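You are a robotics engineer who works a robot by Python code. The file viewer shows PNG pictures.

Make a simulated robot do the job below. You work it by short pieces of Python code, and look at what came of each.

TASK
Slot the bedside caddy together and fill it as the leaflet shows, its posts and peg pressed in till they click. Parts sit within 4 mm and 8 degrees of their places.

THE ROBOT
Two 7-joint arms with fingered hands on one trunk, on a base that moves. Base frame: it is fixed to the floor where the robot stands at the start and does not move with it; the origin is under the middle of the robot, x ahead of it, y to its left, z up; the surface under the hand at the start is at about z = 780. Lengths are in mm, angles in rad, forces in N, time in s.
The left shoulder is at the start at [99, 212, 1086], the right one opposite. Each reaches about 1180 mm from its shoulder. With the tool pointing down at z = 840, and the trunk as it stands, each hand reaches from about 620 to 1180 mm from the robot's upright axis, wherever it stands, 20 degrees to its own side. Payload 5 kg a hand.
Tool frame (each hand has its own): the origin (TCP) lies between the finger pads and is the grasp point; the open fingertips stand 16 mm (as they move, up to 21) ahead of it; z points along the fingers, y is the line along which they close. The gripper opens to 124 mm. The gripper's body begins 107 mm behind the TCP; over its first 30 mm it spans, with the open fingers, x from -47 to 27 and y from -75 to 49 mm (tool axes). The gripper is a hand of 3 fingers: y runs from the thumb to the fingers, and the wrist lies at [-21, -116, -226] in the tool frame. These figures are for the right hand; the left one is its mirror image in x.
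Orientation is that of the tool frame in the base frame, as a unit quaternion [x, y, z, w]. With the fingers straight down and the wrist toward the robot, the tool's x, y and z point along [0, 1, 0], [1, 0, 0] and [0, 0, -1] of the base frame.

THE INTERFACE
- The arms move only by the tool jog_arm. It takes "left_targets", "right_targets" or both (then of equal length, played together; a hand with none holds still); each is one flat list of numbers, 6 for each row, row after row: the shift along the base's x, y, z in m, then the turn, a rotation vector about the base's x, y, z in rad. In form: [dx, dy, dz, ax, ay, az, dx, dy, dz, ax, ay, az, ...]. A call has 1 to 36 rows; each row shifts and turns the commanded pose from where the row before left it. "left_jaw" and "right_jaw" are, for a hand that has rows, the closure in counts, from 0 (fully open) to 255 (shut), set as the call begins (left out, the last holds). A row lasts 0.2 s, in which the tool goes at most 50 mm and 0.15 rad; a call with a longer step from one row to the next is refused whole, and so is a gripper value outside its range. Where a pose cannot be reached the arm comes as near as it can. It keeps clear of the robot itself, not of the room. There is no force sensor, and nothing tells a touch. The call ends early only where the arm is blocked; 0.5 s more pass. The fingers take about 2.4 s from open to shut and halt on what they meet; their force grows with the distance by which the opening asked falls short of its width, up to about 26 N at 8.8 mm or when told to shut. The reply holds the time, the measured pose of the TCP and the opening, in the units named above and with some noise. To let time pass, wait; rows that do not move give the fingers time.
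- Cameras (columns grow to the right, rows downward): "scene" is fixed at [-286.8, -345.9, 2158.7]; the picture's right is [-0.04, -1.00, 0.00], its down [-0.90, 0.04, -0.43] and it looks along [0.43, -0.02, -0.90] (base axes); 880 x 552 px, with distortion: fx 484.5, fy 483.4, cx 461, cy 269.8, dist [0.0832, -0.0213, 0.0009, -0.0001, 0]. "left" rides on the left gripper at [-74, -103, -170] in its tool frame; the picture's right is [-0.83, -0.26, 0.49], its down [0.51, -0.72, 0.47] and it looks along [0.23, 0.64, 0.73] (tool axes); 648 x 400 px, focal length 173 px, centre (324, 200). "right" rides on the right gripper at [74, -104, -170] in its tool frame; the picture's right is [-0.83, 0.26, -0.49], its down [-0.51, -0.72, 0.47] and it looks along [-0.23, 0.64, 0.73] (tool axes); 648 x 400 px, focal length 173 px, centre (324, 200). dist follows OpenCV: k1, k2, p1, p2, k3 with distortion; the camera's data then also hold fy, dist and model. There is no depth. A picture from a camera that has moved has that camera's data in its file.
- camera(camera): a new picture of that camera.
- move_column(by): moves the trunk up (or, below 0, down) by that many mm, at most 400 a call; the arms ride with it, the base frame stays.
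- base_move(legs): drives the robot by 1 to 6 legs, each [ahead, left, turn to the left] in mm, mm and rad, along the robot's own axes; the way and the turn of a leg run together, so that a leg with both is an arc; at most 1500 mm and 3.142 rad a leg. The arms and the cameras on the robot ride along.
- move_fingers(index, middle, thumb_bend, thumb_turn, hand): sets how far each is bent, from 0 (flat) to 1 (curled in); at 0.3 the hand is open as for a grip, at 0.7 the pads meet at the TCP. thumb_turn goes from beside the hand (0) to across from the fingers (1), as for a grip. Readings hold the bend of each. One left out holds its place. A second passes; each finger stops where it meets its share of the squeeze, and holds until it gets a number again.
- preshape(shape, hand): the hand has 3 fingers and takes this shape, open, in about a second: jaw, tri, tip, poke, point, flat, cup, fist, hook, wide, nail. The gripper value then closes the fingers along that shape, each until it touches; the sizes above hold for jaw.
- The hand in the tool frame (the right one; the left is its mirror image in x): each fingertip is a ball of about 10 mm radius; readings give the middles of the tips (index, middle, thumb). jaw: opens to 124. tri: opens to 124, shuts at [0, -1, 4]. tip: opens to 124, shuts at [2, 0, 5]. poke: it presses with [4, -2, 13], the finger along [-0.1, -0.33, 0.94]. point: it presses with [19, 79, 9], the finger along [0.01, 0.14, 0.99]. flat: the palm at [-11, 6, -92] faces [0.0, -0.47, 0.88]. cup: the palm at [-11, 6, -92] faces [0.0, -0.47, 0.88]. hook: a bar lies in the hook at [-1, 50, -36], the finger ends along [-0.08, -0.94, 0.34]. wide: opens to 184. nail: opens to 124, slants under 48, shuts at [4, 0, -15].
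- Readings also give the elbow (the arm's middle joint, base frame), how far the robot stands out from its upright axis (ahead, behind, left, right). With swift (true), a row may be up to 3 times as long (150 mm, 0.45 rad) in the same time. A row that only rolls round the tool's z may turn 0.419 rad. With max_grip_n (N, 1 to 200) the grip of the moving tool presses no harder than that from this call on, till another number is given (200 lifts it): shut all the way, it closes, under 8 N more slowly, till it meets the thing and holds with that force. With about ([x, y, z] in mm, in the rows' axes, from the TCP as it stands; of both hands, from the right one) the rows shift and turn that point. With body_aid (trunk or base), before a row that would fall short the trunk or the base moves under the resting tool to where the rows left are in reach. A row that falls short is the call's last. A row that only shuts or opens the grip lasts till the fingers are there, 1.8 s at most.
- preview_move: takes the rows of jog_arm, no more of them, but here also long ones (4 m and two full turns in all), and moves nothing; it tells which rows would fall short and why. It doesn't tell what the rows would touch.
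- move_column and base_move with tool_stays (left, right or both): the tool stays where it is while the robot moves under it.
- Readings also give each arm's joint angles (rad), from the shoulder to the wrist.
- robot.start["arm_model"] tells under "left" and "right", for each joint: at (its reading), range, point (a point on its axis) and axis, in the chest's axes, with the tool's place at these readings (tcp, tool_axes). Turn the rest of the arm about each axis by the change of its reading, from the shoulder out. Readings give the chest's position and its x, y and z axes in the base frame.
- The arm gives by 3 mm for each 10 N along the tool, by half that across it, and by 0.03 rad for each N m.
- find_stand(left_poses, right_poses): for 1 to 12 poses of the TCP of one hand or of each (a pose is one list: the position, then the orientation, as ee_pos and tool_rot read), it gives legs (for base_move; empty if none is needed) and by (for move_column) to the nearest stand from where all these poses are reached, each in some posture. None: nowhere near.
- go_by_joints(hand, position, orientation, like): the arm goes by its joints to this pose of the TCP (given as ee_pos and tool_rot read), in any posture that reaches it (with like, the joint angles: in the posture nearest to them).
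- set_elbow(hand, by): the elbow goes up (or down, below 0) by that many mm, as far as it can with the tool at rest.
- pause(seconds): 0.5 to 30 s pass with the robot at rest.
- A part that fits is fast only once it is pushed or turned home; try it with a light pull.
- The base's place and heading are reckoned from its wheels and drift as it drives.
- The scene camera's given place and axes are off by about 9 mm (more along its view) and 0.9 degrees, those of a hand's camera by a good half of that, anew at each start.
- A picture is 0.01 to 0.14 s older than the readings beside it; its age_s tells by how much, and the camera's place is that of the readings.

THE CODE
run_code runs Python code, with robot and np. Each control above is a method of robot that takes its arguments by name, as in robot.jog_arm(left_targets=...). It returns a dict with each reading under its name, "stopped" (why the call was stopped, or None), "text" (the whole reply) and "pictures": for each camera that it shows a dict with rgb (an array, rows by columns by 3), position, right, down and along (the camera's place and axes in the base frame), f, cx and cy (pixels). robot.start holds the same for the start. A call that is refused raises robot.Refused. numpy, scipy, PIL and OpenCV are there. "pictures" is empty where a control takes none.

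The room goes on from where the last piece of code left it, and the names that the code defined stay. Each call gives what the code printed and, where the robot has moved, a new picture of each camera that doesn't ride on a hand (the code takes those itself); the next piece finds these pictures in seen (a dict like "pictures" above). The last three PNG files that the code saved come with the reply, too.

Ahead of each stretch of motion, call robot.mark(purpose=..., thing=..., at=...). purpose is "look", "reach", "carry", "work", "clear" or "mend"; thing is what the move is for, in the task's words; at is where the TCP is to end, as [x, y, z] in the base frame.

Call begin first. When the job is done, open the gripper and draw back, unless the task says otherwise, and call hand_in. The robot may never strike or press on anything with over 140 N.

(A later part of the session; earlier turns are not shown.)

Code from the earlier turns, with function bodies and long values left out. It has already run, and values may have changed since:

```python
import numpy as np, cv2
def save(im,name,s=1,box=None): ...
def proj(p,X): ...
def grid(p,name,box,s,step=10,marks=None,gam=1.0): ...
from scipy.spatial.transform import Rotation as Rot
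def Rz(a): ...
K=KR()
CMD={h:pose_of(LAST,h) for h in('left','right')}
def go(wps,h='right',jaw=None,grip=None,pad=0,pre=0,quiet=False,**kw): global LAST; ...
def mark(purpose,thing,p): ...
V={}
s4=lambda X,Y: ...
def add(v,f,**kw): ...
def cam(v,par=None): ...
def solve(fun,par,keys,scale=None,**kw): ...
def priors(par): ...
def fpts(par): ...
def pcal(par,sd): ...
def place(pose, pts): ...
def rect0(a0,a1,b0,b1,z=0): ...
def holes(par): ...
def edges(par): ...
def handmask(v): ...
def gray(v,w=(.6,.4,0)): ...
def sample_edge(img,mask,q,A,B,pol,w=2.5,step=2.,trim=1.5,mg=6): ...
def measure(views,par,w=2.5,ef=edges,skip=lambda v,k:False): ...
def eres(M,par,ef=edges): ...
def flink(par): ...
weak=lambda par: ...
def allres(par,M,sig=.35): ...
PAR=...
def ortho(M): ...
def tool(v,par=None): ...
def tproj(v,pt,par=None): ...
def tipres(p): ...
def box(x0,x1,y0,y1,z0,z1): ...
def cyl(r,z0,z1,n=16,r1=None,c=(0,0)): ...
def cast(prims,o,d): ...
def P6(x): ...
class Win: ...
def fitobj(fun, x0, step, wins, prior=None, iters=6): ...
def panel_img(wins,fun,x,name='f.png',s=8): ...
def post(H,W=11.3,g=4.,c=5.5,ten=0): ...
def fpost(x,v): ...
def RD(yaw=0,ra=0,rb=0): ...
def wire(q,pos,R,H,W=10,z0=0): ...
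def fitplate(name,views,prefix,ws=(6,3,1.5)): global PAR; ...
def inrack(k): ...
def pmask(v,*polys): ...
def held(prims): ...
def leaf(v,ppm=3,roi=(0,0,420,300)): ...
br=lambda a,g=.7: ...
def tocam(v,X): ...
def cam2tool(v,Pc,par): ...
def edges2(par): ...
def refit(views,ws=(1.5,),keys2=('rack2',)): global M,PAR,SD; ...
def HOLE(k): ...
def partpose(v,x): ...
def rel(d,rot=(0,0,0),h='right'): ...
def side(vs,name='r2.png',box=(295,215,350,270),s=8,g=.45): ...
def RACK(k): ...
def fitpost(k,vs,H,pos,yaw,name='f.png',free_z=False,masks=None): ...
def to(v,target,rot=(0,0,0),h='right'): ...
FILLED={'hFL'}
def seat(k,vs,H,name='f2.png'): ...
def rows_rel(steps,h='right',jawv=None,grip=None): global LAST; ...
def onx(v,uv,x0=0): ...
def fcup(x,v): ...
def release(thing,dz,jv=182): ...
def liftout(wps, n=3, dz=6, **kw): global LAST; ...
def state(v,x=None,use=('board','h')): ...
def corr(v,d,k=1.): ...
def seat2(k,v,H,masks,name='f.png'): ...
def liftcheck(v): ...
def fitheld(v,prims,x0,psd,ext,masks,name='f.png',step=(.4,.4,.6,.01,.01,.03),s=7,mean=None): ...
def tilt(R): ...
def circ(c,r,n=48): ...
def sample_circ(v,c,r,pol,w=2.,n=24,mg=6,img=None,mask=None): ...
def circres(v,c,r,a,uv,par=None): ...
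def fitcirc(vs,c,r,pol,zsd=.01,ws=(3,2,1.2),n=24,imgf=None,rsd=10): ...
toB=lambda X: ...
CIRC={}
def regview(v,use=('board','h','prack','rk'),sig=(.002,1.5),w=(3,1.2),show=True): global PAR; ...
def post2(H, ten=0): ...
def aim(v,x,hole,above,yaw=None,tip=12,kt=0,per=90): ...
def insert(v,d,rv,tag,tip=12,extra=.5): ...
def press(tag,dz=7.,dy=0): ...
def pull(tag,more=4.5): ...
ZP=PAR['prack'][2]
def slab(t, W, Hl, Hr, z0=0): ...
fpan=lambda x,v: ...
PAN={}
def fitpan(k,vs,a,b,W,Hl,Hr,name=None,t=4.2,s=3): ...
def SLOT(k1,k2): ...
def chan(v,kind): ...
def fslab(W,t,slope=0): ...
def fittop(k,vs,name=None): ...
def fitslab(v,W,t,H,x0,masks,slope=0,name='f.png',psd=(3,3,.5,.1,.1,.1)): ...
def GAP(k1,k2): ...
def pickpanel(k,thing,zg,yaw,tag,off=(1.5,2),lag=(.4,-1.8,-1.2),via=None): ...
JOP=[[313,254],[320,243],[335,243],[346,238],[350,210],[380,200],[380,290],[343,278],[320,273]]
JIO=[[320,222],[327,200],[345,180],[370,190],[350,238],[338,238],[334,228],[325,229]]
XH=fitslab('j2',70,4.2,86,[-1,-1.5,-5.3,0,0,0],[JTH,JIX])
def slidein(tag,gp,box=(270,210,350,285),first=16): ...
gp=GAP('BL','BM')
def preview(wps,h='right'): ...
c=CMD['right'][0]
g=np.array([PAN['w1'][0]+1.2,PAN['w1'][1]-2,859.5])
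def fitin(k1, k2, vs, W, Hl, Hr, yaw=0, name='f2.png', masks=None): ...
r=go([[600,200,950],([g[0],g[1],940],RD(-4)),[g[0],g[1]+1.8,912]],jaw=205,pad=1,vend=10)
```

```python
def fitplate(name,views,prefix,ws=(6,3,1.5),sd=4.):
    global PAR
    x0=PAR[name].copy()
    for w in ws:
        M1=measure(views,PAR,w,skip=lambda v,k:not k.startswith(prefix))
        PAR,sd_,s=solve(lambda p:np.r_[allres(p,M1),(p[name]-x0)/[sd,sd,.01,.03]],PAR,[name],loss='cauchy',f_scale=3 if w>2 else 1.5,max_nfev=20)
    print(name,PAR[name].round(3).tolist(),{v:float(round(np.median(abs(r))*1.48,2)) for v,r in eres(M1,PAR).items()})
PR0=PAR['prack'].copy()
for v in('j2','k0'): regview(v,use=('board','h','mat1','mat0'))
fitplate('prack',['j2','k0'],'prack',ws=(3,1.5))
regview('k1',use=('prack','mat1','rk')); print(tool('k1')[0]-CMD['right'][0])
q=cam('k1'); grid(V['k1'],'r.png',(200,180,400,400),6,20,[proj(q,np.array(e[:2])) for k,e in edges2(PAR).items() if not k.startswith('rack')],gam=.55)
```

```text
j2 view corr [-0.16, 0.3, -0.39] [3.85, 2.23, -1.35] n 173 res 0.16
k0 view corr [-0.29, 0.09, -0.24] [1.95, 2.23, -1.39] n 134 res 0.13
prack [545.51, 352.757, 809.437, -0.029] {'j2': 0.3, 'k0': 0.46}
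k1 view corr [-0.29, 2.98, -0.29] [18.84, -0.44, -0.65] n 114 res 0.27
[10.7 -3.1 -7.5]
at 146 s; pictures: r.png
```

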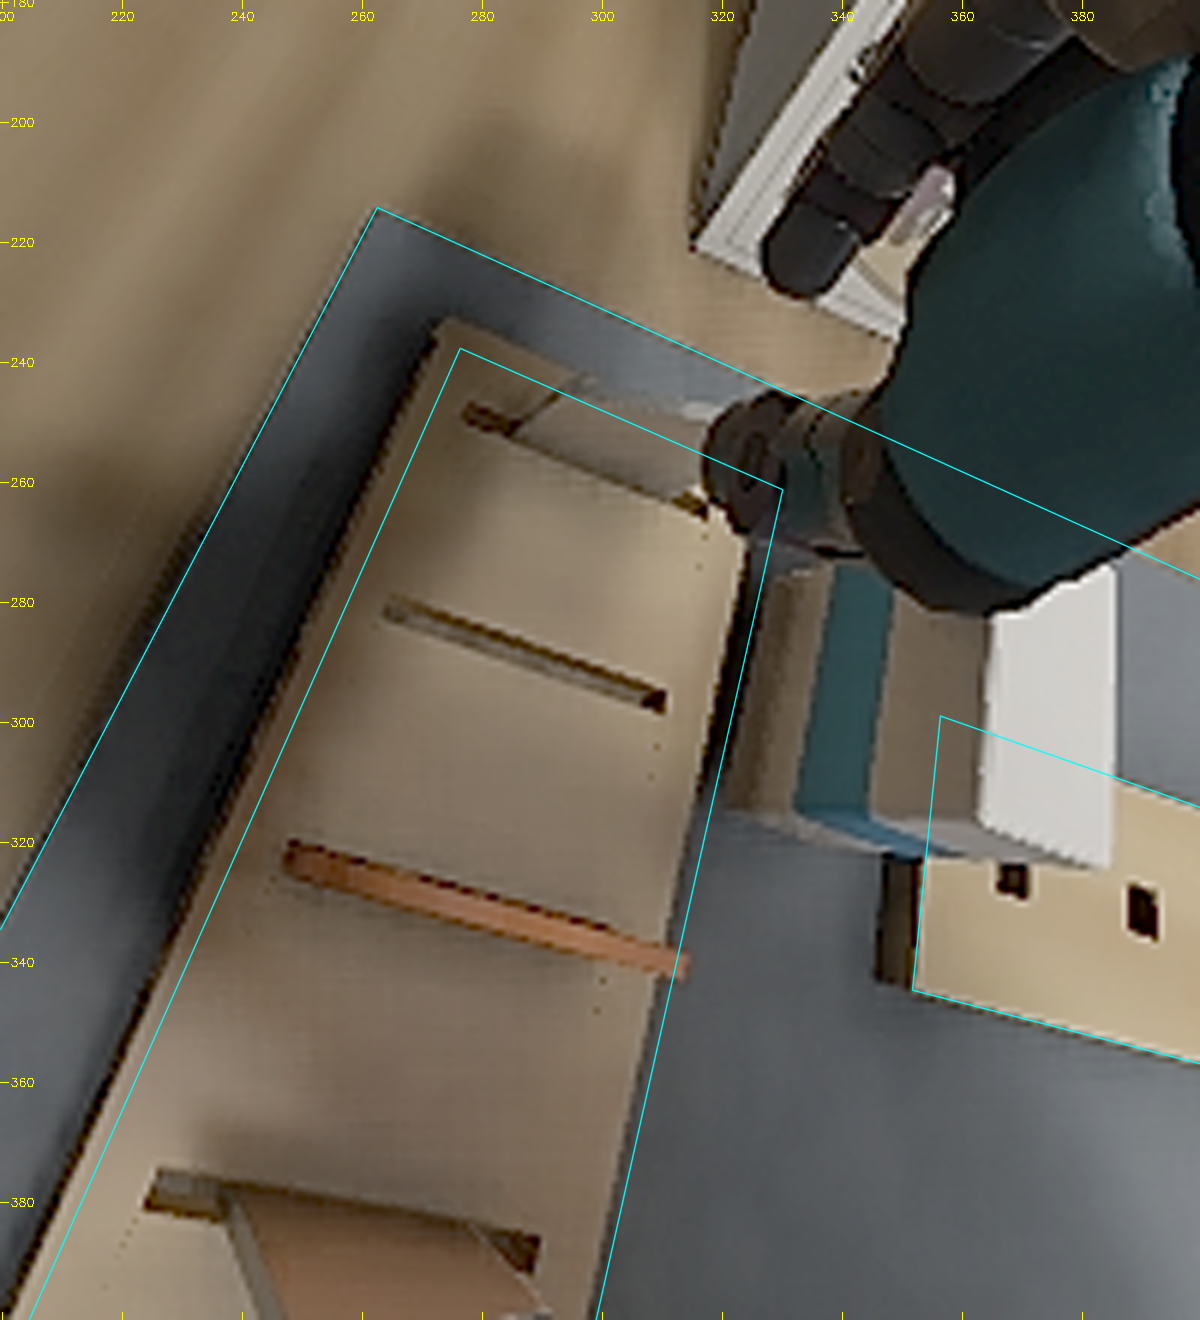

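```python
PAR['prack']=PR0.copy()
def rob(r,c=1.5): return np.sign(r)*c*np.sqrt(np.log1p((r/c)**2))
NB=np.array([0,0,0,0,1.,0.])
def regview(v,use=('board','h','prack','rk'),sig=(.002,1.5),w=(3,1.2),show=True):
    global PAR
    PAR['n_'+v]=NB.copy()
    for ww in w:
        M1=measure([v],PAR,ww,skip=lambda v,k:not k.startswith(use) or k[:-1] in FILLED)
        S=[(place(PAR['board'],c),r_)+sample_circ(v,place(PAR['board'],c),r_,pol,min(ww,2),14) for k,(c,r_,pol) in CIRC.items() if k not in FILLED and 'h' in use]
        PAR,sd,s=solve(lambda p:np.concatenate([rob(allres(p,M1)),(p['n_'+v]-NB)/np.array([sig[0]]*3+[sig[1]]*3)]+[rob(circres(v,*a,par=p)/.35) for a in S]),PAR,['n_'+v],max_nfev=20)
    n=PAR['n_'+v]; r=eres(M1,PAR)[v]; q=np.median(abs(r))*1.48
    if show or q>.15: print(v,'view corr',np.degrees(n[:3]).round(2).tolist(),n[3:].round(2).tolist(),'n',len(r),'res',round(q,2))
def rescene(views,ws=(4,2.5,1.3),objs=('board','rack2','prack')):
    global PAR
    for v in views: PAR['n_'+v]=NB.copy()
    x0={k:PAR[k].copy() for k in objs}
    for w in ws:
        M1=measure(views,PAR,w,skip=lambda v,k:k.startswith('rack') or k[:-1] in FILLED or k in('mat2','mat3'))
        PAR,sd,s=solve(lambda p:np.concatenate([rob(allres(p,M1),w*.9)]+[(p['n_'+v]-NB)/np.array([.0012]*3+[.9]*3) for v in views]+[(p[k]-x0[k])/[5,5,.01,.03] for k in objs]),PAR,list(objs)+['n_'+v for v in views],max_nfev=15)
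    for k in objs: print(k,PAR[k].round(4).tolist(),'moved',(PAR[k]-x0[k]).round(3).tolist())
    for v,r in eres(M1,PAR).items(): print(v,np.degrees(PAR['n_'+v][:3]).round(2).tolist(),PAR['n_'+v][3:],len(r),round(np.median(abs(r))*1.48,2))
B0=PAR['board'].copy()
rescene(['j2','j2a','j2b','j3','k0','k1'])
q=cam('k1'); grid(V['k1'],'r.png',(200,180,400,400),6,20,[proj(q,np.array(e[:2])) for k,e in edges2(PAR).items() if not k.startswith('rack')],gam=.55)
print(tool('k1')[0],tool('k1')[0]-CMD['right'][0])
```

```text
board [506.3304, -71.2799, 813.4701, -0.0062] moved [-1.666, 0.184, 0.001, 0.008]
rack2 [633.0787, 19.7384, 808.9187, 0.004] moved [-2.344, 0.777, 0.001, 0.008]
prack [550.3387, 355.6357, 809.4366, -0.0117] moved [0.102, 0.021, -0.001, 0.001]
j2 [0.03, -0.02, -0.06] [-0.4  0.9 -0.1] 320 0.1
j2a [-0.04, -0.04, -0.02] [ 0.5  1.  -0.3] 320 0.09
j2b [0.08, 0.01, 0.03] [-0.9 -0.9 -0.5] 320 0.1
j3 [-0.01, -0.04, 0.02] [0.4 0.8 0.6] 318 0.12
k0 [-0.05, -0.07, 0.12] [-1.5  1.1  0.5] 284 0.12
k1 [-0.02, 0.05, 0.06] [-0.  -1.6  0.4] 187 0.15
[695.2 350.5 909.9] [ 1.2 -2.9 -2.1]
at 146 s; pictures: r.png
```

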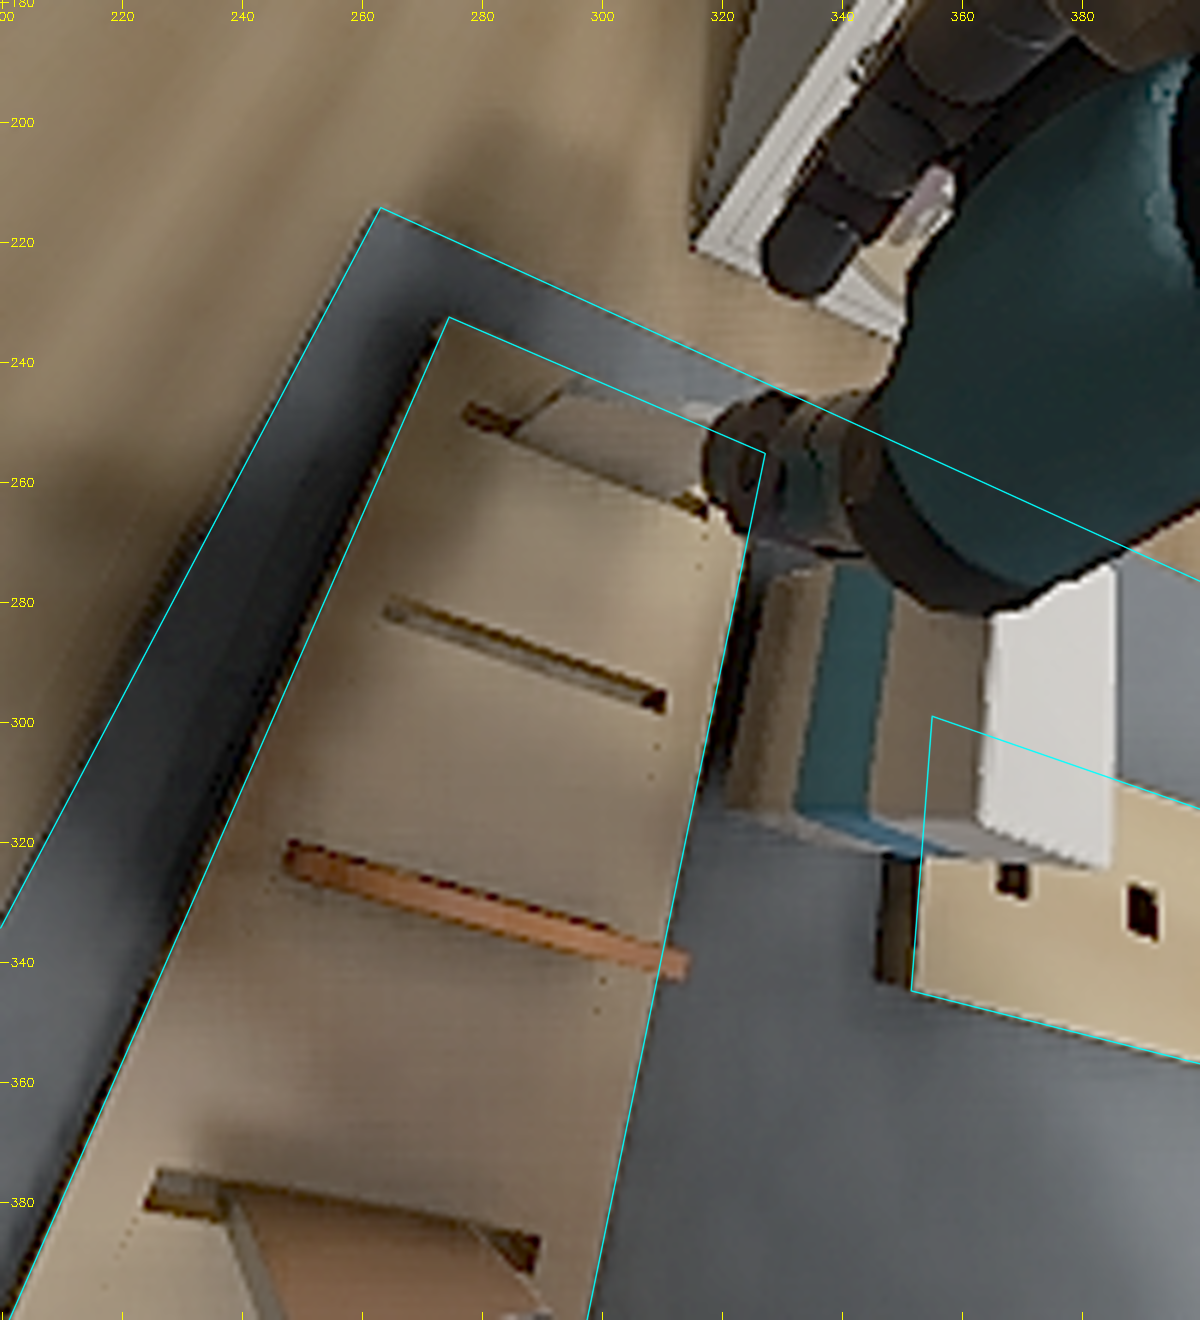

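```python
r=go([g-[1,-2.4,-1.8]],vmax=22,acc=10,vend=7,pad=1); state('k2',use=('prack','rk','mat1')); e=g-tool('k2')[0]; print(e)
if abs(e[:2]).max()<2:
    r=rows_rel([[e[0]*.7,e[1]*.7,0]]+[[0,0,0]]*4,jawv=255,grip=6); state('k3',use=('prack','rk','mat1')); side(['k2','k3'],box=(280,205,360,285))
```

```text
t=146.8 stop=None pos [693.4 351.6 860.9] dev [ 0.5 -2.5 -0.4] rot dev [0.11, 0.23, -0.21] open 23.9 tips [[2.7, 21.8, 4.9], [-12.9, -4.0, -56.5], [-0.1, -23.1, 4.5]]
k2 tool [694.98, 352.07, 860.09] lag [2.02, -2.02, -1.21] rot [ 0.1  0.2 -4.3] part [691.59, 351.93, 779.5]
[-1.  -0.4 -0.6]
t=148.9 stop=None pos [693.  351.8 860.8] dev [ 0.8 -2.  -0.5] rot dev [0.11, 0.23, -0.21] open 0.0 tips [[3.4, 10.1, 6.1], [-12.6, -5.1, -68.0], [0.3, -9.8, 4.4]]
k3 tool [693.61, 352.29, 860.62] lag [1.36, -1.53, -0.68] rot [ 0.1  0.1 -4.2] part [690.36, 352.13, 780.02]
at 149 s; pictures: scene, r2.png
```

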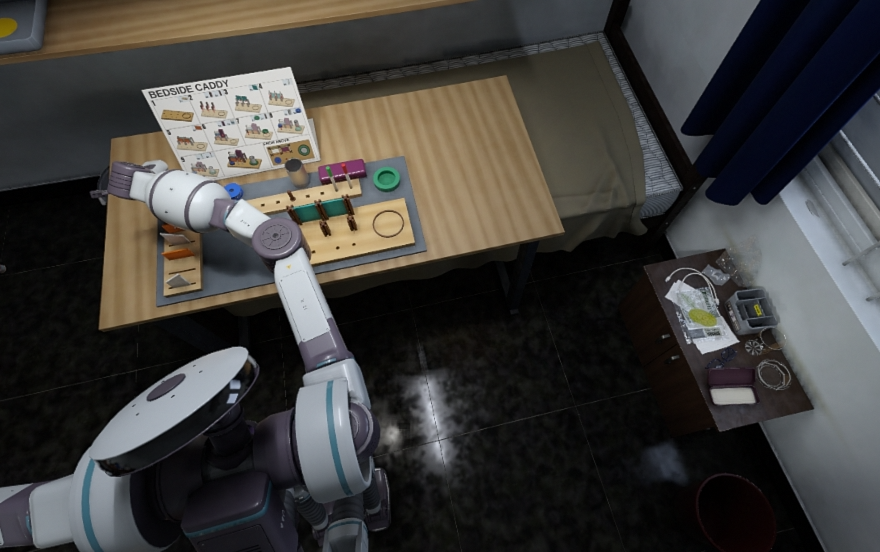

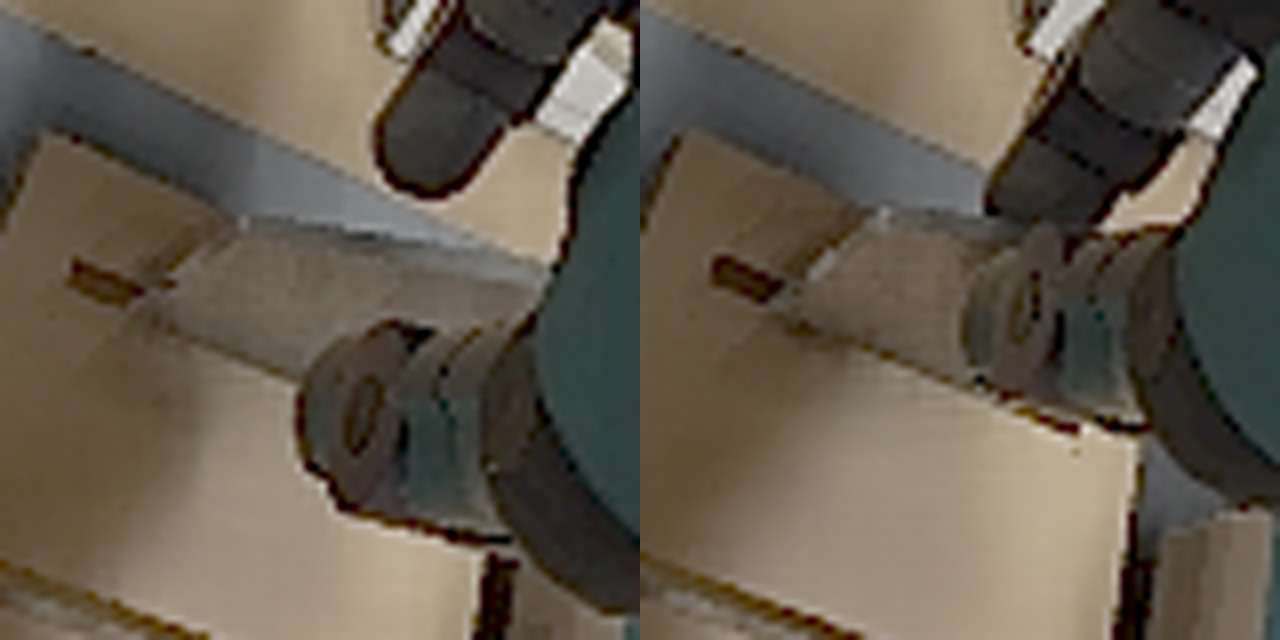

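```python
s_=SLOT('BR','FR'); mark('carry','white side panel',s_+[2,0,64]); c=CMD['right'][0]
r=liftout([[c[0],c[1],960],([650,290,985],RD(5)),([s_[0]+12,s_[1]+25,985],RD(82)),([s_[0]+1,s_[1]-1,979],RD(84))],n=3,dz=5,blend=30)
state('k4',use=('board','h','prack','rk')); save(V['k4'],'r.png',2); grid(V['k4'],'r2.png',(265,200,365,290),10,10,gam=.55)
```

```text
t=153.6 stop=None pos [ 507.7 -154.4  977.4] dev [ 0.9 -0.5 -1.6] rot dev [0.02, 0.11, -0.23] open 0.0 tips [[3.4, 10.1, 6.1], [-12.5, -3.4, -70.9], [0.3, -9.8, 4.4]]
k4 tool [508.32, -150.99, 977.32] lag [1.49, 2.93, -1.68] rot [ 0.  -0.2 83.8] part [508.75, -153.88, 896.7]
at 154 s; pictures: scene, r.png, r2.png
```

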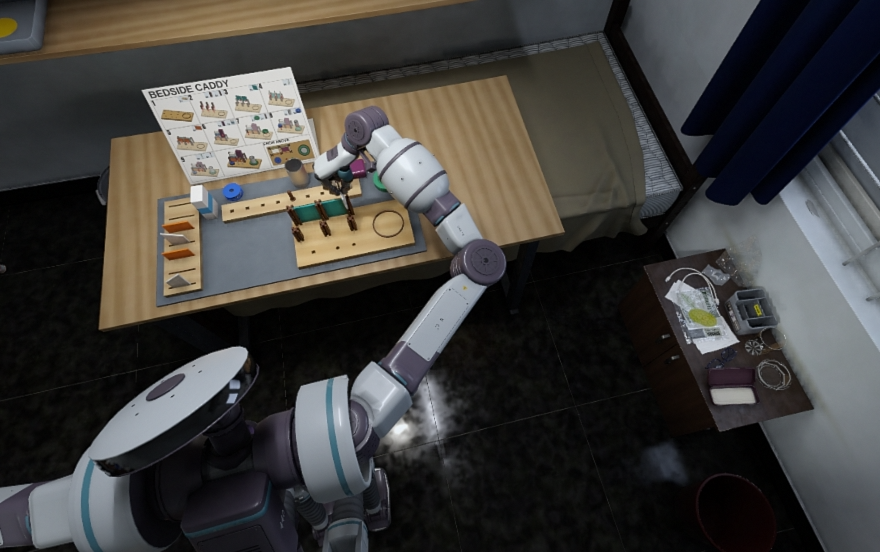

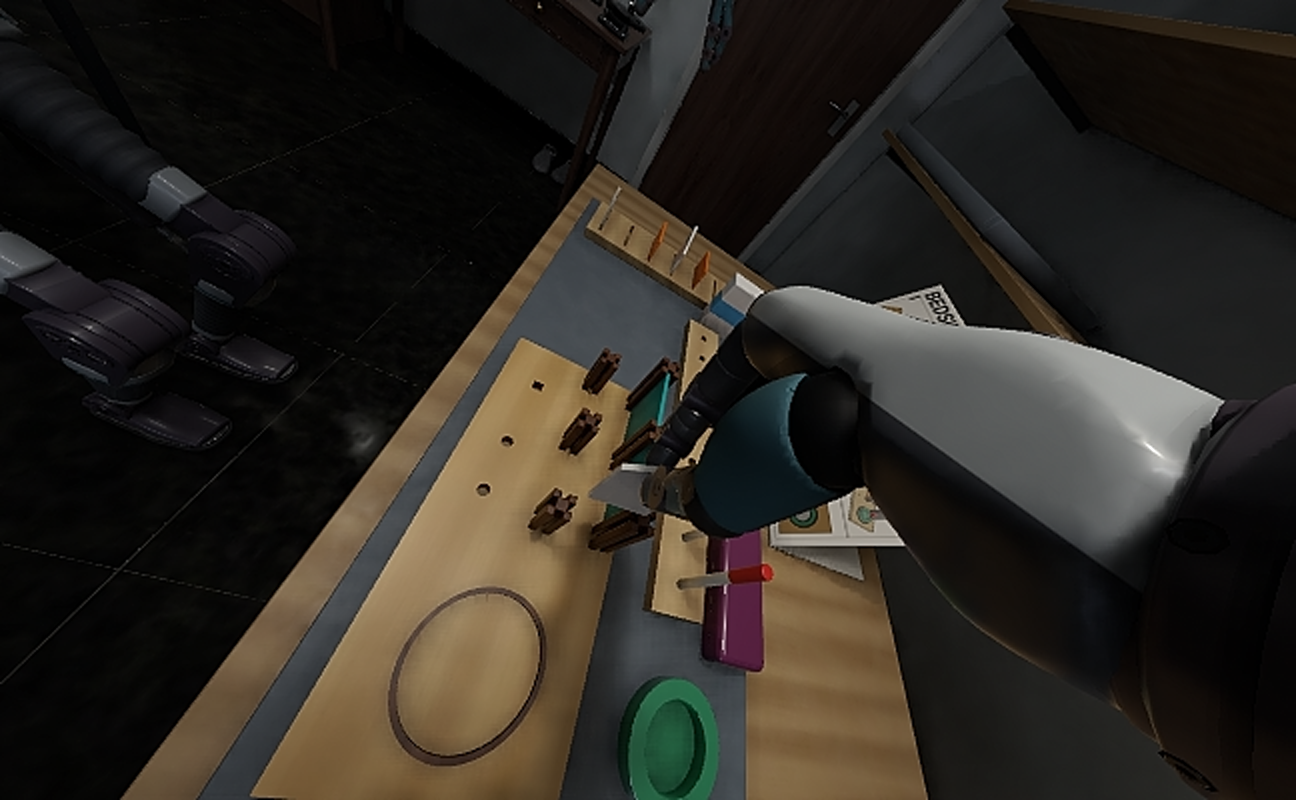

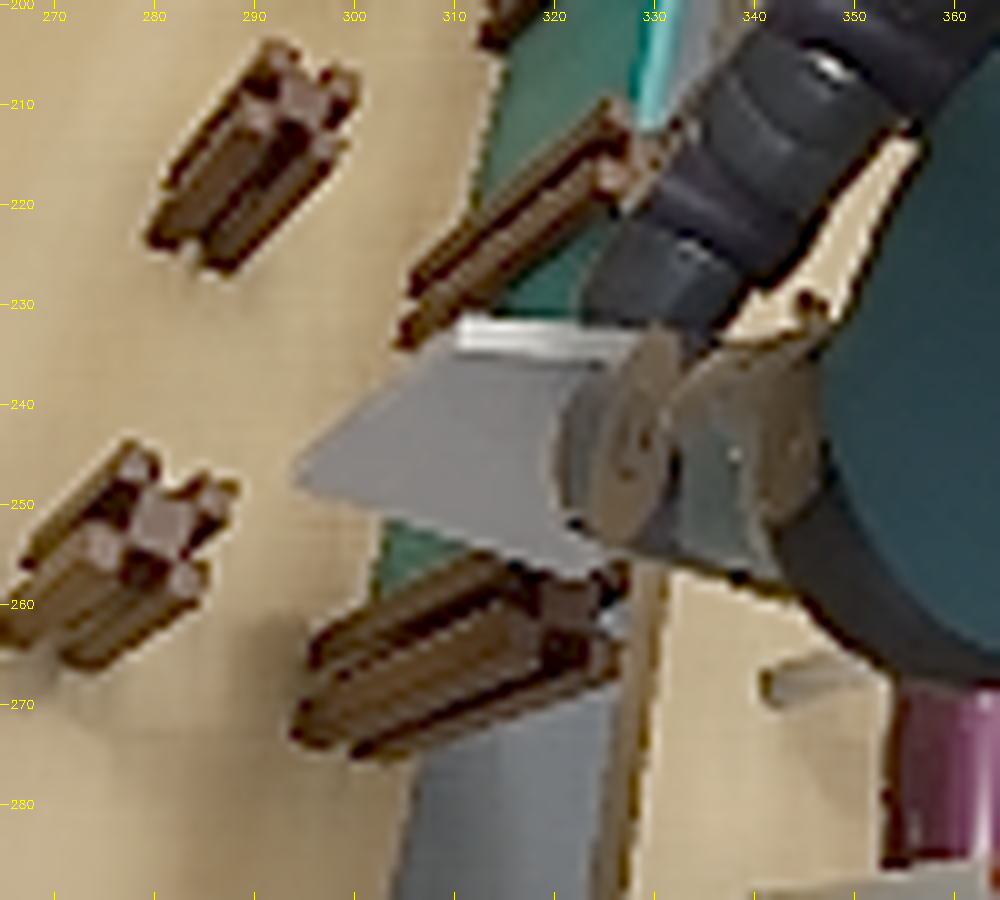

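```python
TTH=[[318,243],[322,236],[330,231],[334,233],[345,230],[350,210],[380,200],[380,290],[343,262],[326,256],[320,253]]
TIX=[[321,230],[323,222],[345,180],[370,190],[350,235],[333,232],[328,231]]
for y0 in(-.05,-.17):
    XH=fitslab('k4',46.7,4.2,68.6,[1.6,-.5,-4.8,0,0,y0],[TTH,TIX],slope=-.642,psd=(2,2,.5,.15,.1,.2))
gp=GAP('BR','FR'); gp[2]=PAR['board'][2]+89.8; print(gp)
```

```text
k4 top in tool [ 1.4  0.8 -4.5] [ 2.4  0.2 -7.6] sd [0.2, 0.18, 0.28] [0.2 0.3 0.3] rms 6.3 bottom [ 506.7 -152.7  913.2] [-2.2  0.2 91.4]
k4 top in tool [ 1.9  0.5 -4.8] [ 2.2 -0.2 -7.6] sd [0.16, 0.13, 0.22] [0.1 0.2 0.2] rms 6.2 bottom [ 506.8 -152.8  913.6] [-2.1 -0.2 91.4]
[ 505.9 -153.1  903.3]
at 154 s; pictures: f.png
```

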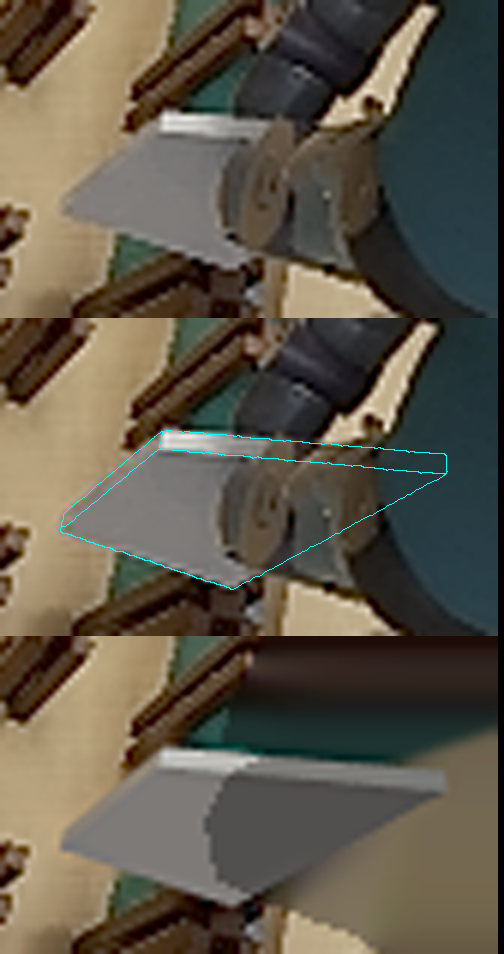

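```python
def whitein(tag,gp,ymod):
    d,rv=aim(tag,XH,gp+[-1,0,0],4,PAR['board'][3]+ymod,tip=0,kt=.9,per=180)
    r=go([rel(d,rv)],vmax=8,acc=5,pad=1); state(tag+'a',use=('board','h','prack','rk')); d,rv=aim(tag+'a',XH,gp,0,PAR['board'][3]+ymod,tip=0,per=180)
    if abs(d[:2]).max()>3 or d[2]>-1.5: print('check first'); return
    h_=-d[2]
    rows_rel([[d[0]-1,d[1]*.9,-h_*.25,*rv],[0,0,-h_*.55],[0,0,-h_*.2-2],[0,0,-4],[.5,0,-6],[.5,0,-7],[0,0,-5],[0,0,-2]]); state(tag+'b',use=('board','h','prack','rk')); side([tag,tag+'a',tag+'b'],box=(272,220,342,280),s=7)
    return aim(tag+'b',XH,gp-[0,0,30],0,PAR['board'][3]+ymod,tip=0,per=180)
d,rv=whitein('k4',gp,np.pi/2)
```

```text
aim [-1.62, -2.44, -6.3] turn [ 1.9  0.2 -1.7] tilt [-2.1 -0.2]
t=154.5 stop=None pos [ 507.  -157.2  971.7] dev [ 1.8 -0.9 -1. ] rot dev [-0.13, 0.1, -0.22] open 0.0 tips [[3.4, 10.1, 6.1], [-12.5, -3.4, -70.9], [0.3, -9.8, 4.4]]
k4a tool [506.41, -154.53, 971.5] lag [1.2, 1.83, -1.2] rot [ 1.6 -1.2 82. ] part [504.51, -154.41, 907.76]
aim [1.41, 1.31, -4.49] turn [-0.  0. -0.] tilt [-0.4  0.1]
t=156.5 stop=None pos [ 506.5 -158.6  942.8] dev [-0.2 -3.4  0.6] rot dev [-0.13, 0.1, 0.02] open 0.0 tips [[3.4, 10.1, 6.1], [-12.5, -3.4, -70.9], [-0.4, -9.5, 4.5]]
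k4b tool [507.43, -154.39, 941.26] lag [0.83, 0.79, -0.95] rot [ 1.6 -1.2 82.1] part [505.54, -154.27, 877.52]
aim [0.38, 1.17, -4.25] turn [-0.   0.  -0.1] tilt [-0.4  0.1]
at 157 s; pictures: scene, r2.png
```

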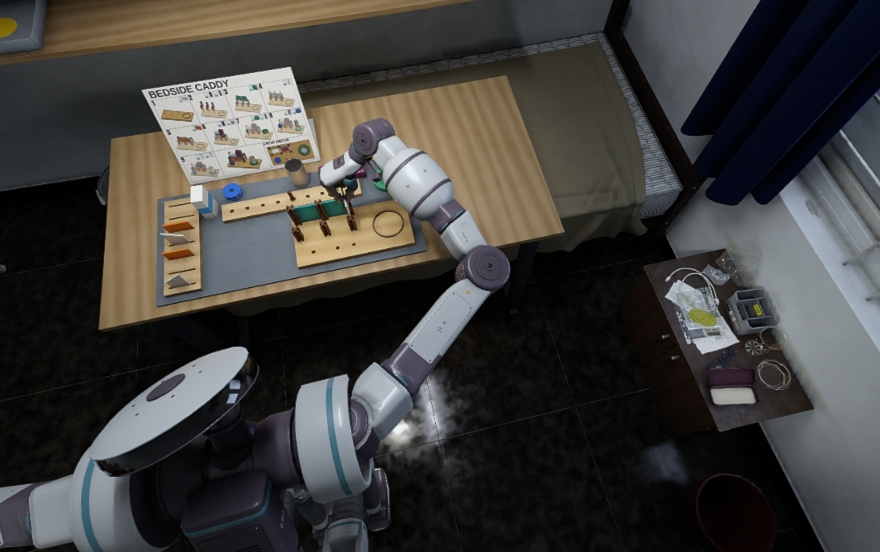

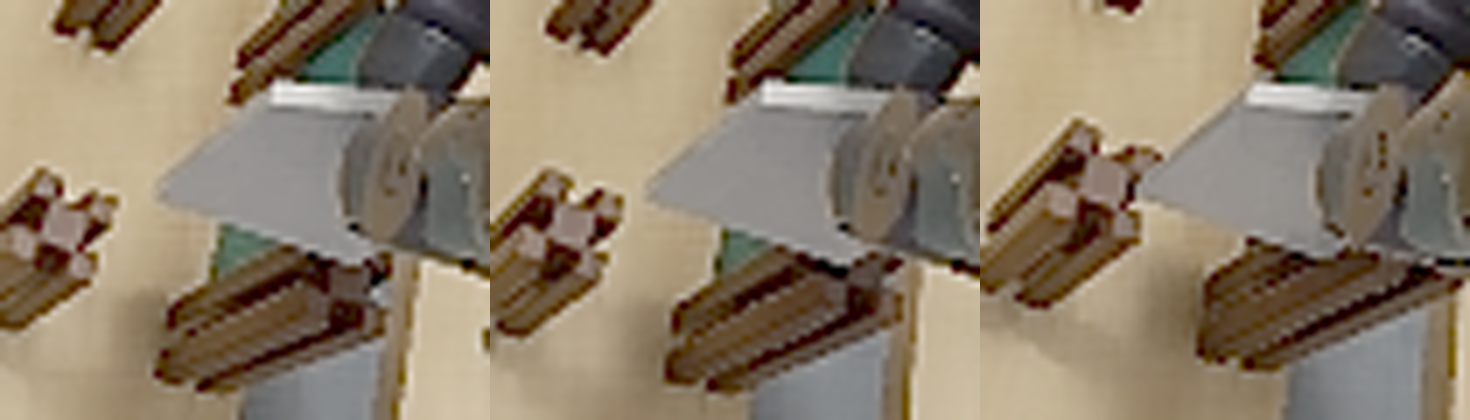

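```python
mark('work','white side panel',SLOT('BR','FR')+[2,0,64])
r=rows_rel([[.3,1,-1],[0,0,-2.5],[0,0,-2.5],[0,0,-4],[0,0,-5]]); state('k5',use=('board','h','prack','rk')); side(['k4b','k5'],box=(272,220,342,280),s=8)
```

```text
t=158.0 stop=None pos [ 506.9 -155.7  927.5] dev [ 0.  -1.5  0.3] rot dev [-0.11, 0.21, -0.2] open 0.0 tips [[3.4, 10.1, 6.1], [-12.5, -3.4, -70.9], [-0.4, -9.5, 4.5]]
k5 view corr [-0.04, -0.11, -0.02] [-0.52, 3.31, 0.01] n 177 res 0.17
k5 tool [508.08, -152.56, 926.79] lag [1.17, 1.62, -0.42] rot [ 1.7 -1.2 82. ] part [506.18, -152.42, 863.04]
at 158 s; pictures: scene, r2.png
```

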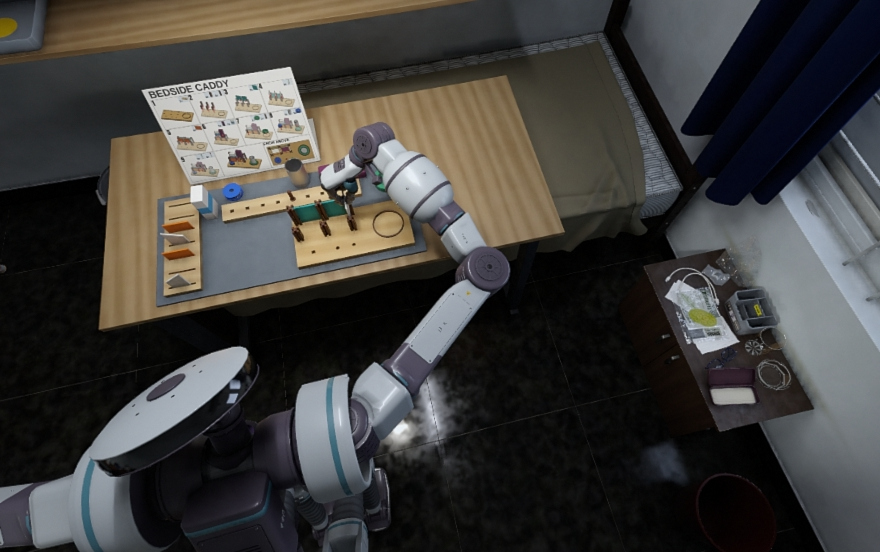

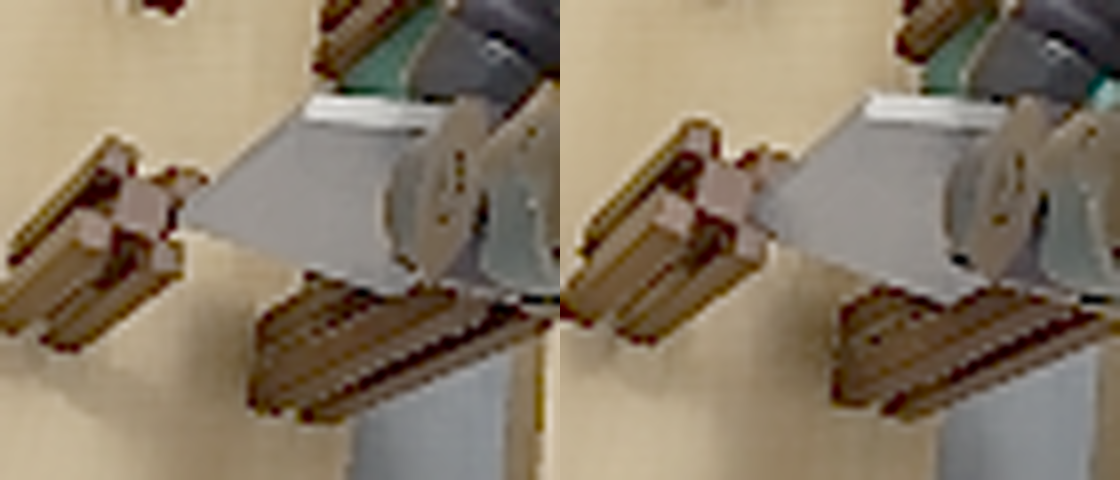

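```python
r=go([rel([-.2,-.5,-6]),rel([-.2,-.7,-50])],vmax=14,acc=6,vend=4,pad=1); state('k6',use=('board','h','prack','rk')); side(['k5','k6'],box=(272,220,342,280),s=8)
ok=partpose('k6',XH)[0][2]<815.5 and tool('k6')[0][2]-CMD['right'][0][2]<1.5
if ok:
    release('white side panel',0,205)
    e=pickpanel('w3','white side panel',860,-6,'l1',off=(.5,-2),lag=(.2,-2.2,-1),via=[([480,0,950],RD(45))]); save(V['l1'],'r.png',2)
    a=fitslab('l1',46.7,4.2,56,[2,-.5,-5.4,0,0,-.09],[JOP,JIO],slope=-.642,psd=(3,3,1,.03,.03,.03))
```

```text
t=160.0 stop=None pos [ 507.1 -156.4  878. ] dev [ 0.4 -1.6  0.8] rot dev [-0.13, 0.1, -0.2] open 0.0 tips [[3.7, 8.9, 6.1], [-12.5, -3.4, -70.9], [-0.4, -9.5, 4.5]]
k6 tool [508.22, -153.25, 877.53] lag [1.51, 1.63, 0.32] rot [ 1.7 -1.3 82.1] part [506.35, -153.07, 813.79]
t=161.9 stop=None pos [ 508.4 -157.2  876. ] dev [ 1.7 -2.3 -1.2] rot dev [-0.13, 0.1, -0.09] open 23.5 tips [[2.2, 22.3, 6.6], [-13.1, -3.5, -57.3], [0.0, -22.6, 4.1]]
t=166.6 stop=None pos [407. 354. 860.] dev [ 1.1 -4.  -1. ] rot dev [0.07, -0.09, 0.18] open 23.5 tips [[2.2, 22.3, 6.6], [-13.1, -3.5, -57.3], [0.0, -22.6, 4.1]]
l1 tool [407.15, 354.32, 859.72] lag [1.2, -3.66, -1.28] rot [-0.1 -0.2 -5.9] part [405.33, 355.86, 795.99]
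[-1.   1.5  0.3]
l1 top in tool [ 3.5 -2.1 -5.8] [-1.  -1.2 -4.3] sd [0.39, 0.29, 0.53] [0.5 0.6 0.8] rms 4.9 bottom [406.5 356.7 809.6] [-1.3 -1.1 -1.5]
at 167 s; pictures: scene, r2.png, r.png, f.png
```

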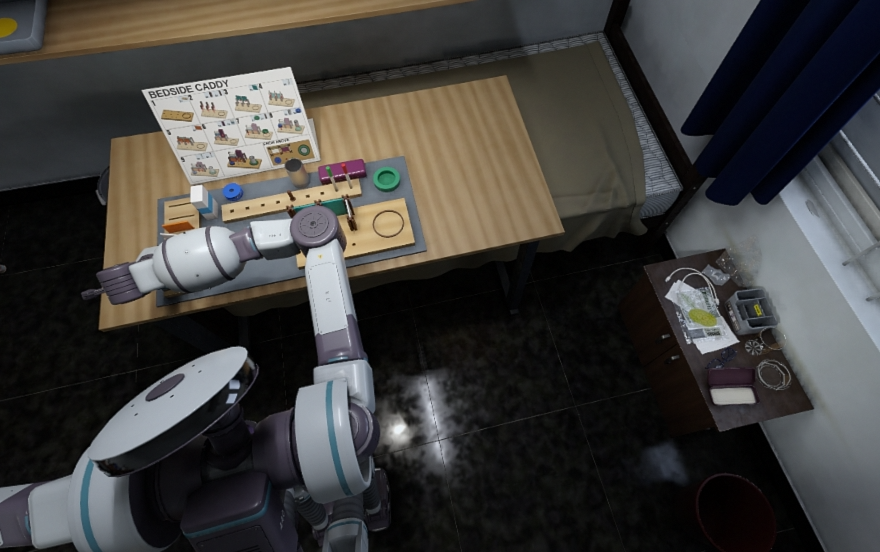

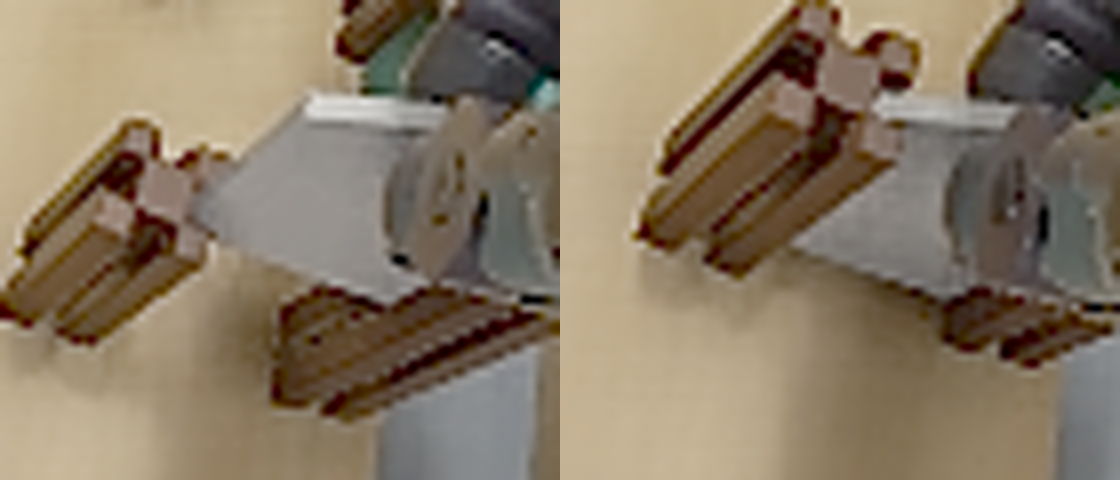

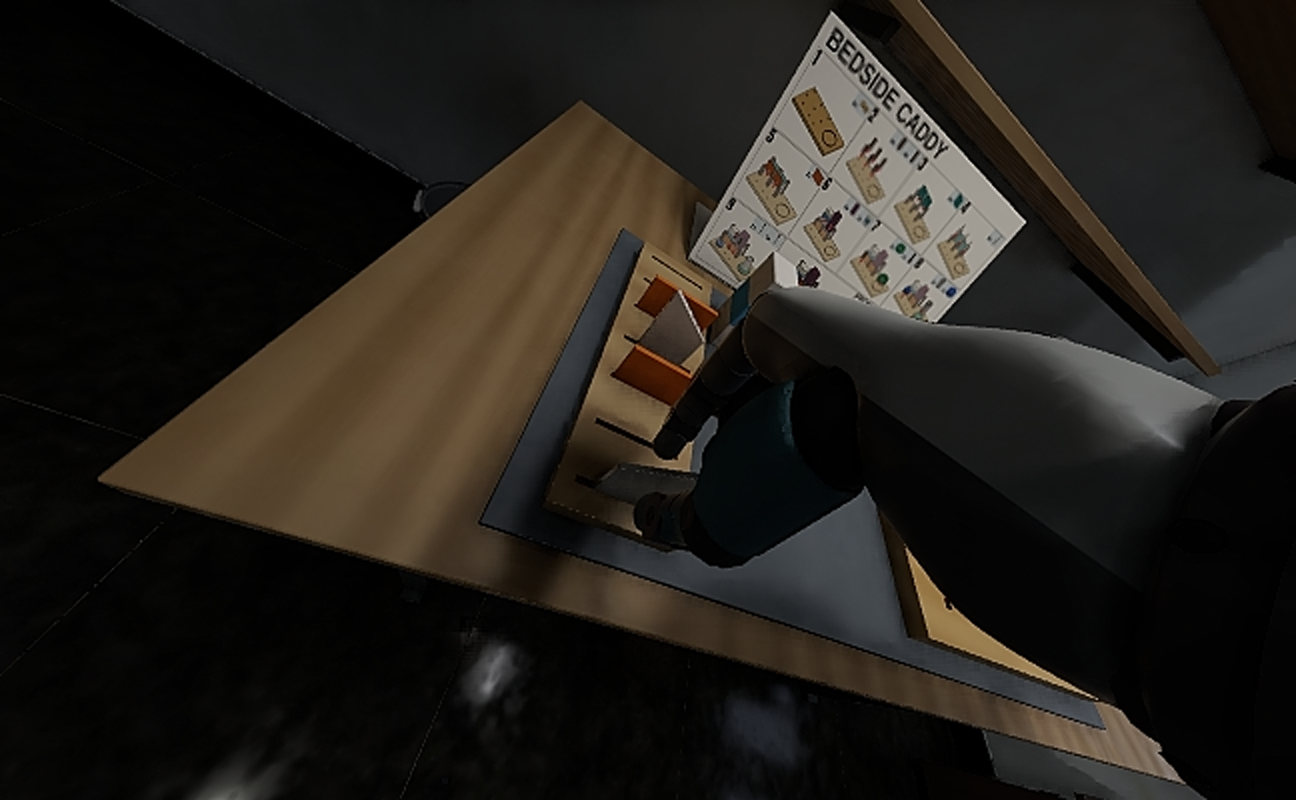

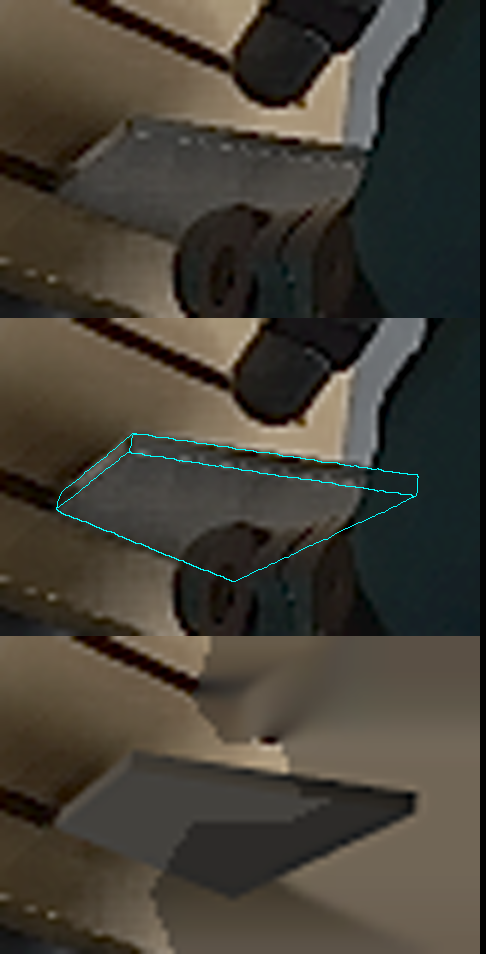

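```python
r=rows_rel([[-1.2,1.2,0]]+[[0,0,0]]*4,jawv=255,grip=6); state('l2',use=('board','h','prack')); zt=tool('l2')[0][2]-(ZP+56)
s_=SLOT('BM','FM'); mark('carry','white side panel',s_+[2,0,64]); c=CMD['right'][0]
r=liftout([[c[0],c[1],940],([430,280,985],RD(10)),([s_[0]-8,s_[1]+25,985],RD(80)),([s_[0],s_[1]-1.5,979],RD(82.2,1.8,0))],n=3,dz=5,blend=30)
state('l3',use=('board','h','prack','rk')); grid(V['l3'],'r2.png',(265,200,365,290),10,10,gam=.55)
XH=fitslab('l3',46.7,4.2,68.6,[2,0,zt,.03,0,-.12],[TTH,TIX],slope=-.642,psd=(2,2,.5,.15,.1,.2))
gp=GAP('BM','FM'); gp[2]=PAR['board'][2]+89.8; print(gp)
```

```text
t=168.0 stop=None pos [405.7 356.1 859.8] dev [ 1.  -3.1 -1.2] rot dev [0.14, -0.18, 0.18] open 0.0 tips [[4.4, 5.6, 5.4], [-12.9, -5.1, -59.2], [0.4, -15.1, 4.0]]
l2 tool [406.05, 355.85, 860.06] lag [1.3, -3.32, -0.94] rot [-0.1 -0.2 -5.8] part [404.26, 357.43, 796.34]
t=172.4 stop=None pos [505.5 -75.9 976.8] dev [-0.8 -3.1 -2.2] rot dev [0.22, 0.24, -0.14] open 0.0 tips [[3.7, 6.0, 6.2], [-13.3, -2.5, -70.7], [-0.1, -12.6, 4.1]]
l3 tool [506.01, -71.78, 976.44] lag [-0.32, 1.0, -2.56] rot [ 1.7 -1.4 82. ] part [504.19, -71.46, 912.7]
l3 top in tool [ 1.7  2.3 -5.5] [  7.8   0.2 -11.2] sd [0.26, 0.39, 0.38] [0.3 0.3 0.4] rms 6.9 bottom [503.9 -76.3 913.8] [-5.7  0.6 93.4]
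[506.7 -71.5 903.3]
at 172 s; pictures: scene, r2.png, f.png
```

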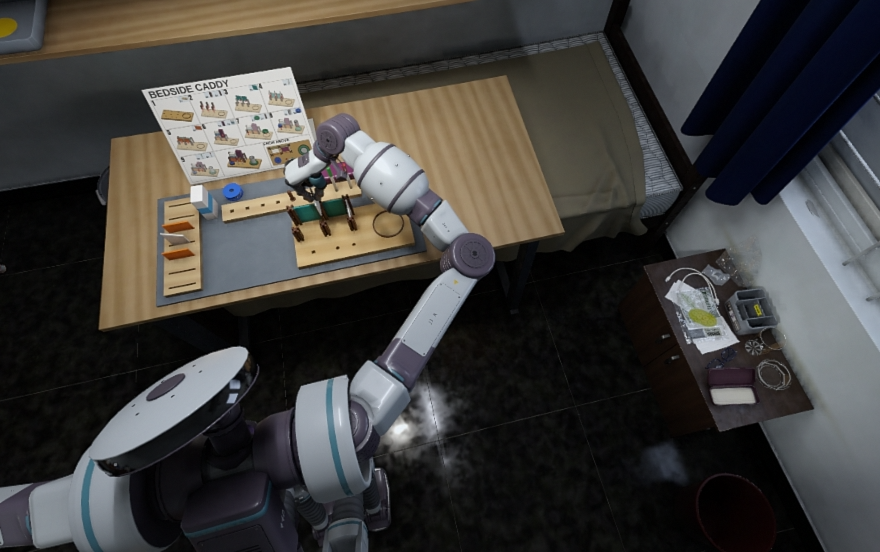

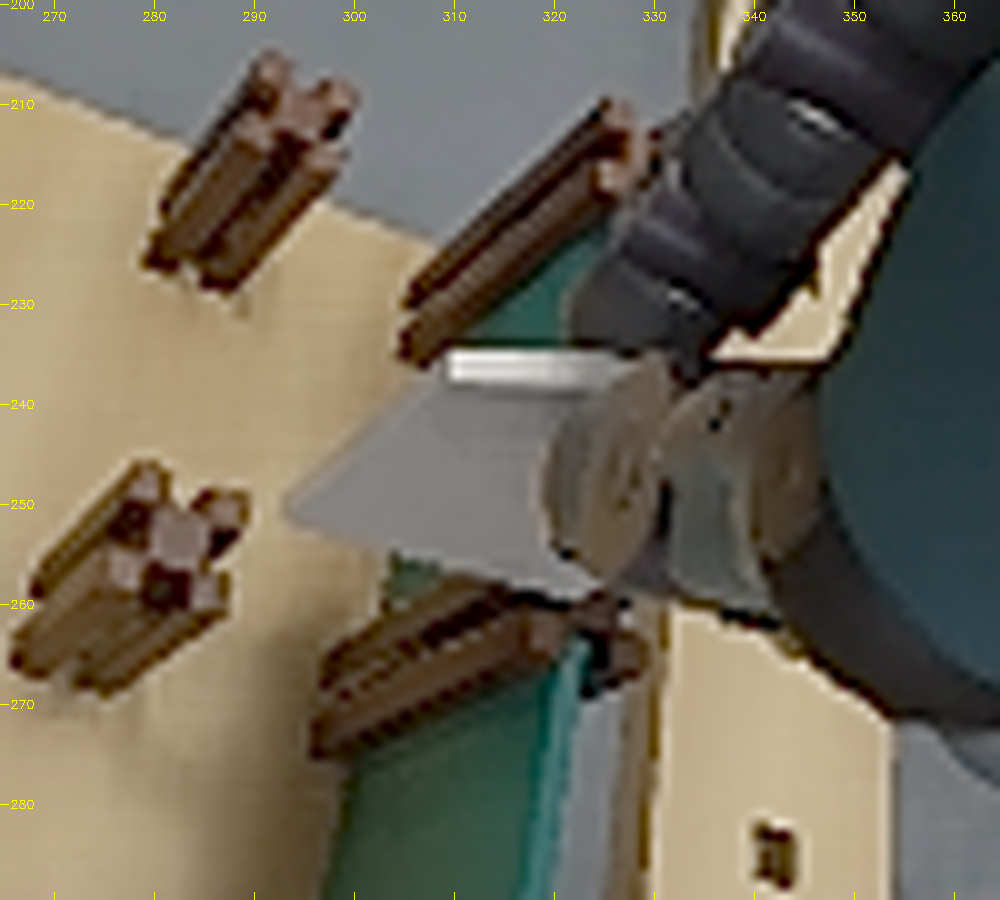

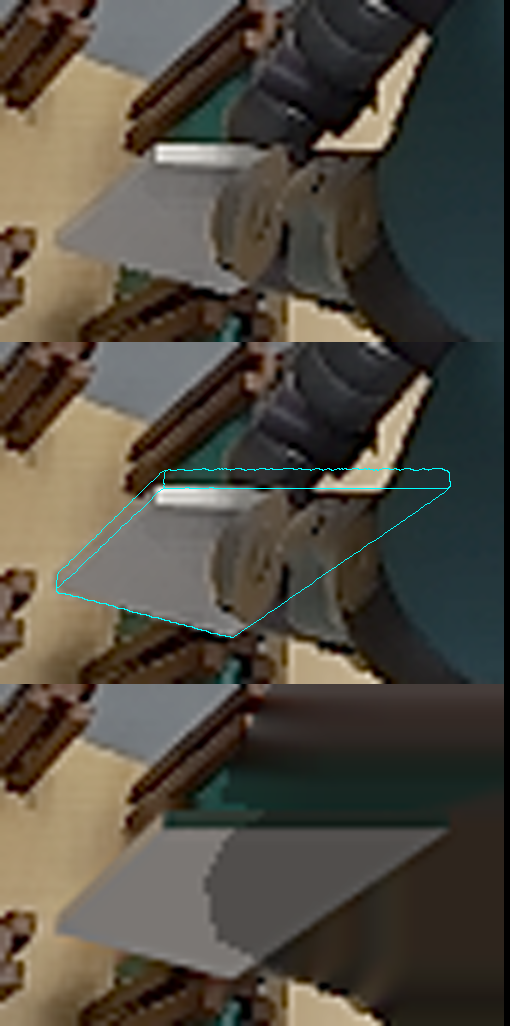

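```python
def sh(Q,dx,dy): return (np.array(Q)+[dx,dy]).tolist()
XH=fitslab('l3',46.7,4.2,68.6,[2.3,-3.2,zt,.03,0,-.19],[sh(TTH,-1,2.5),sh(TIX,-1,2.5)],slope=-.642,psd=(2,1,.5,.15,.1,.2))
```

```text
l3 top in tool [ 1.8 -3.1 -5.8] [  3.1  -0.  -10. ] sd [0.15, 0.13, 0.23] [0.1 0.3 0.2] rms 6.4 bottom [503.5 -76.1 913.6] [-1.   0.2 92.1]
at 172 s; pictures: f.png
```

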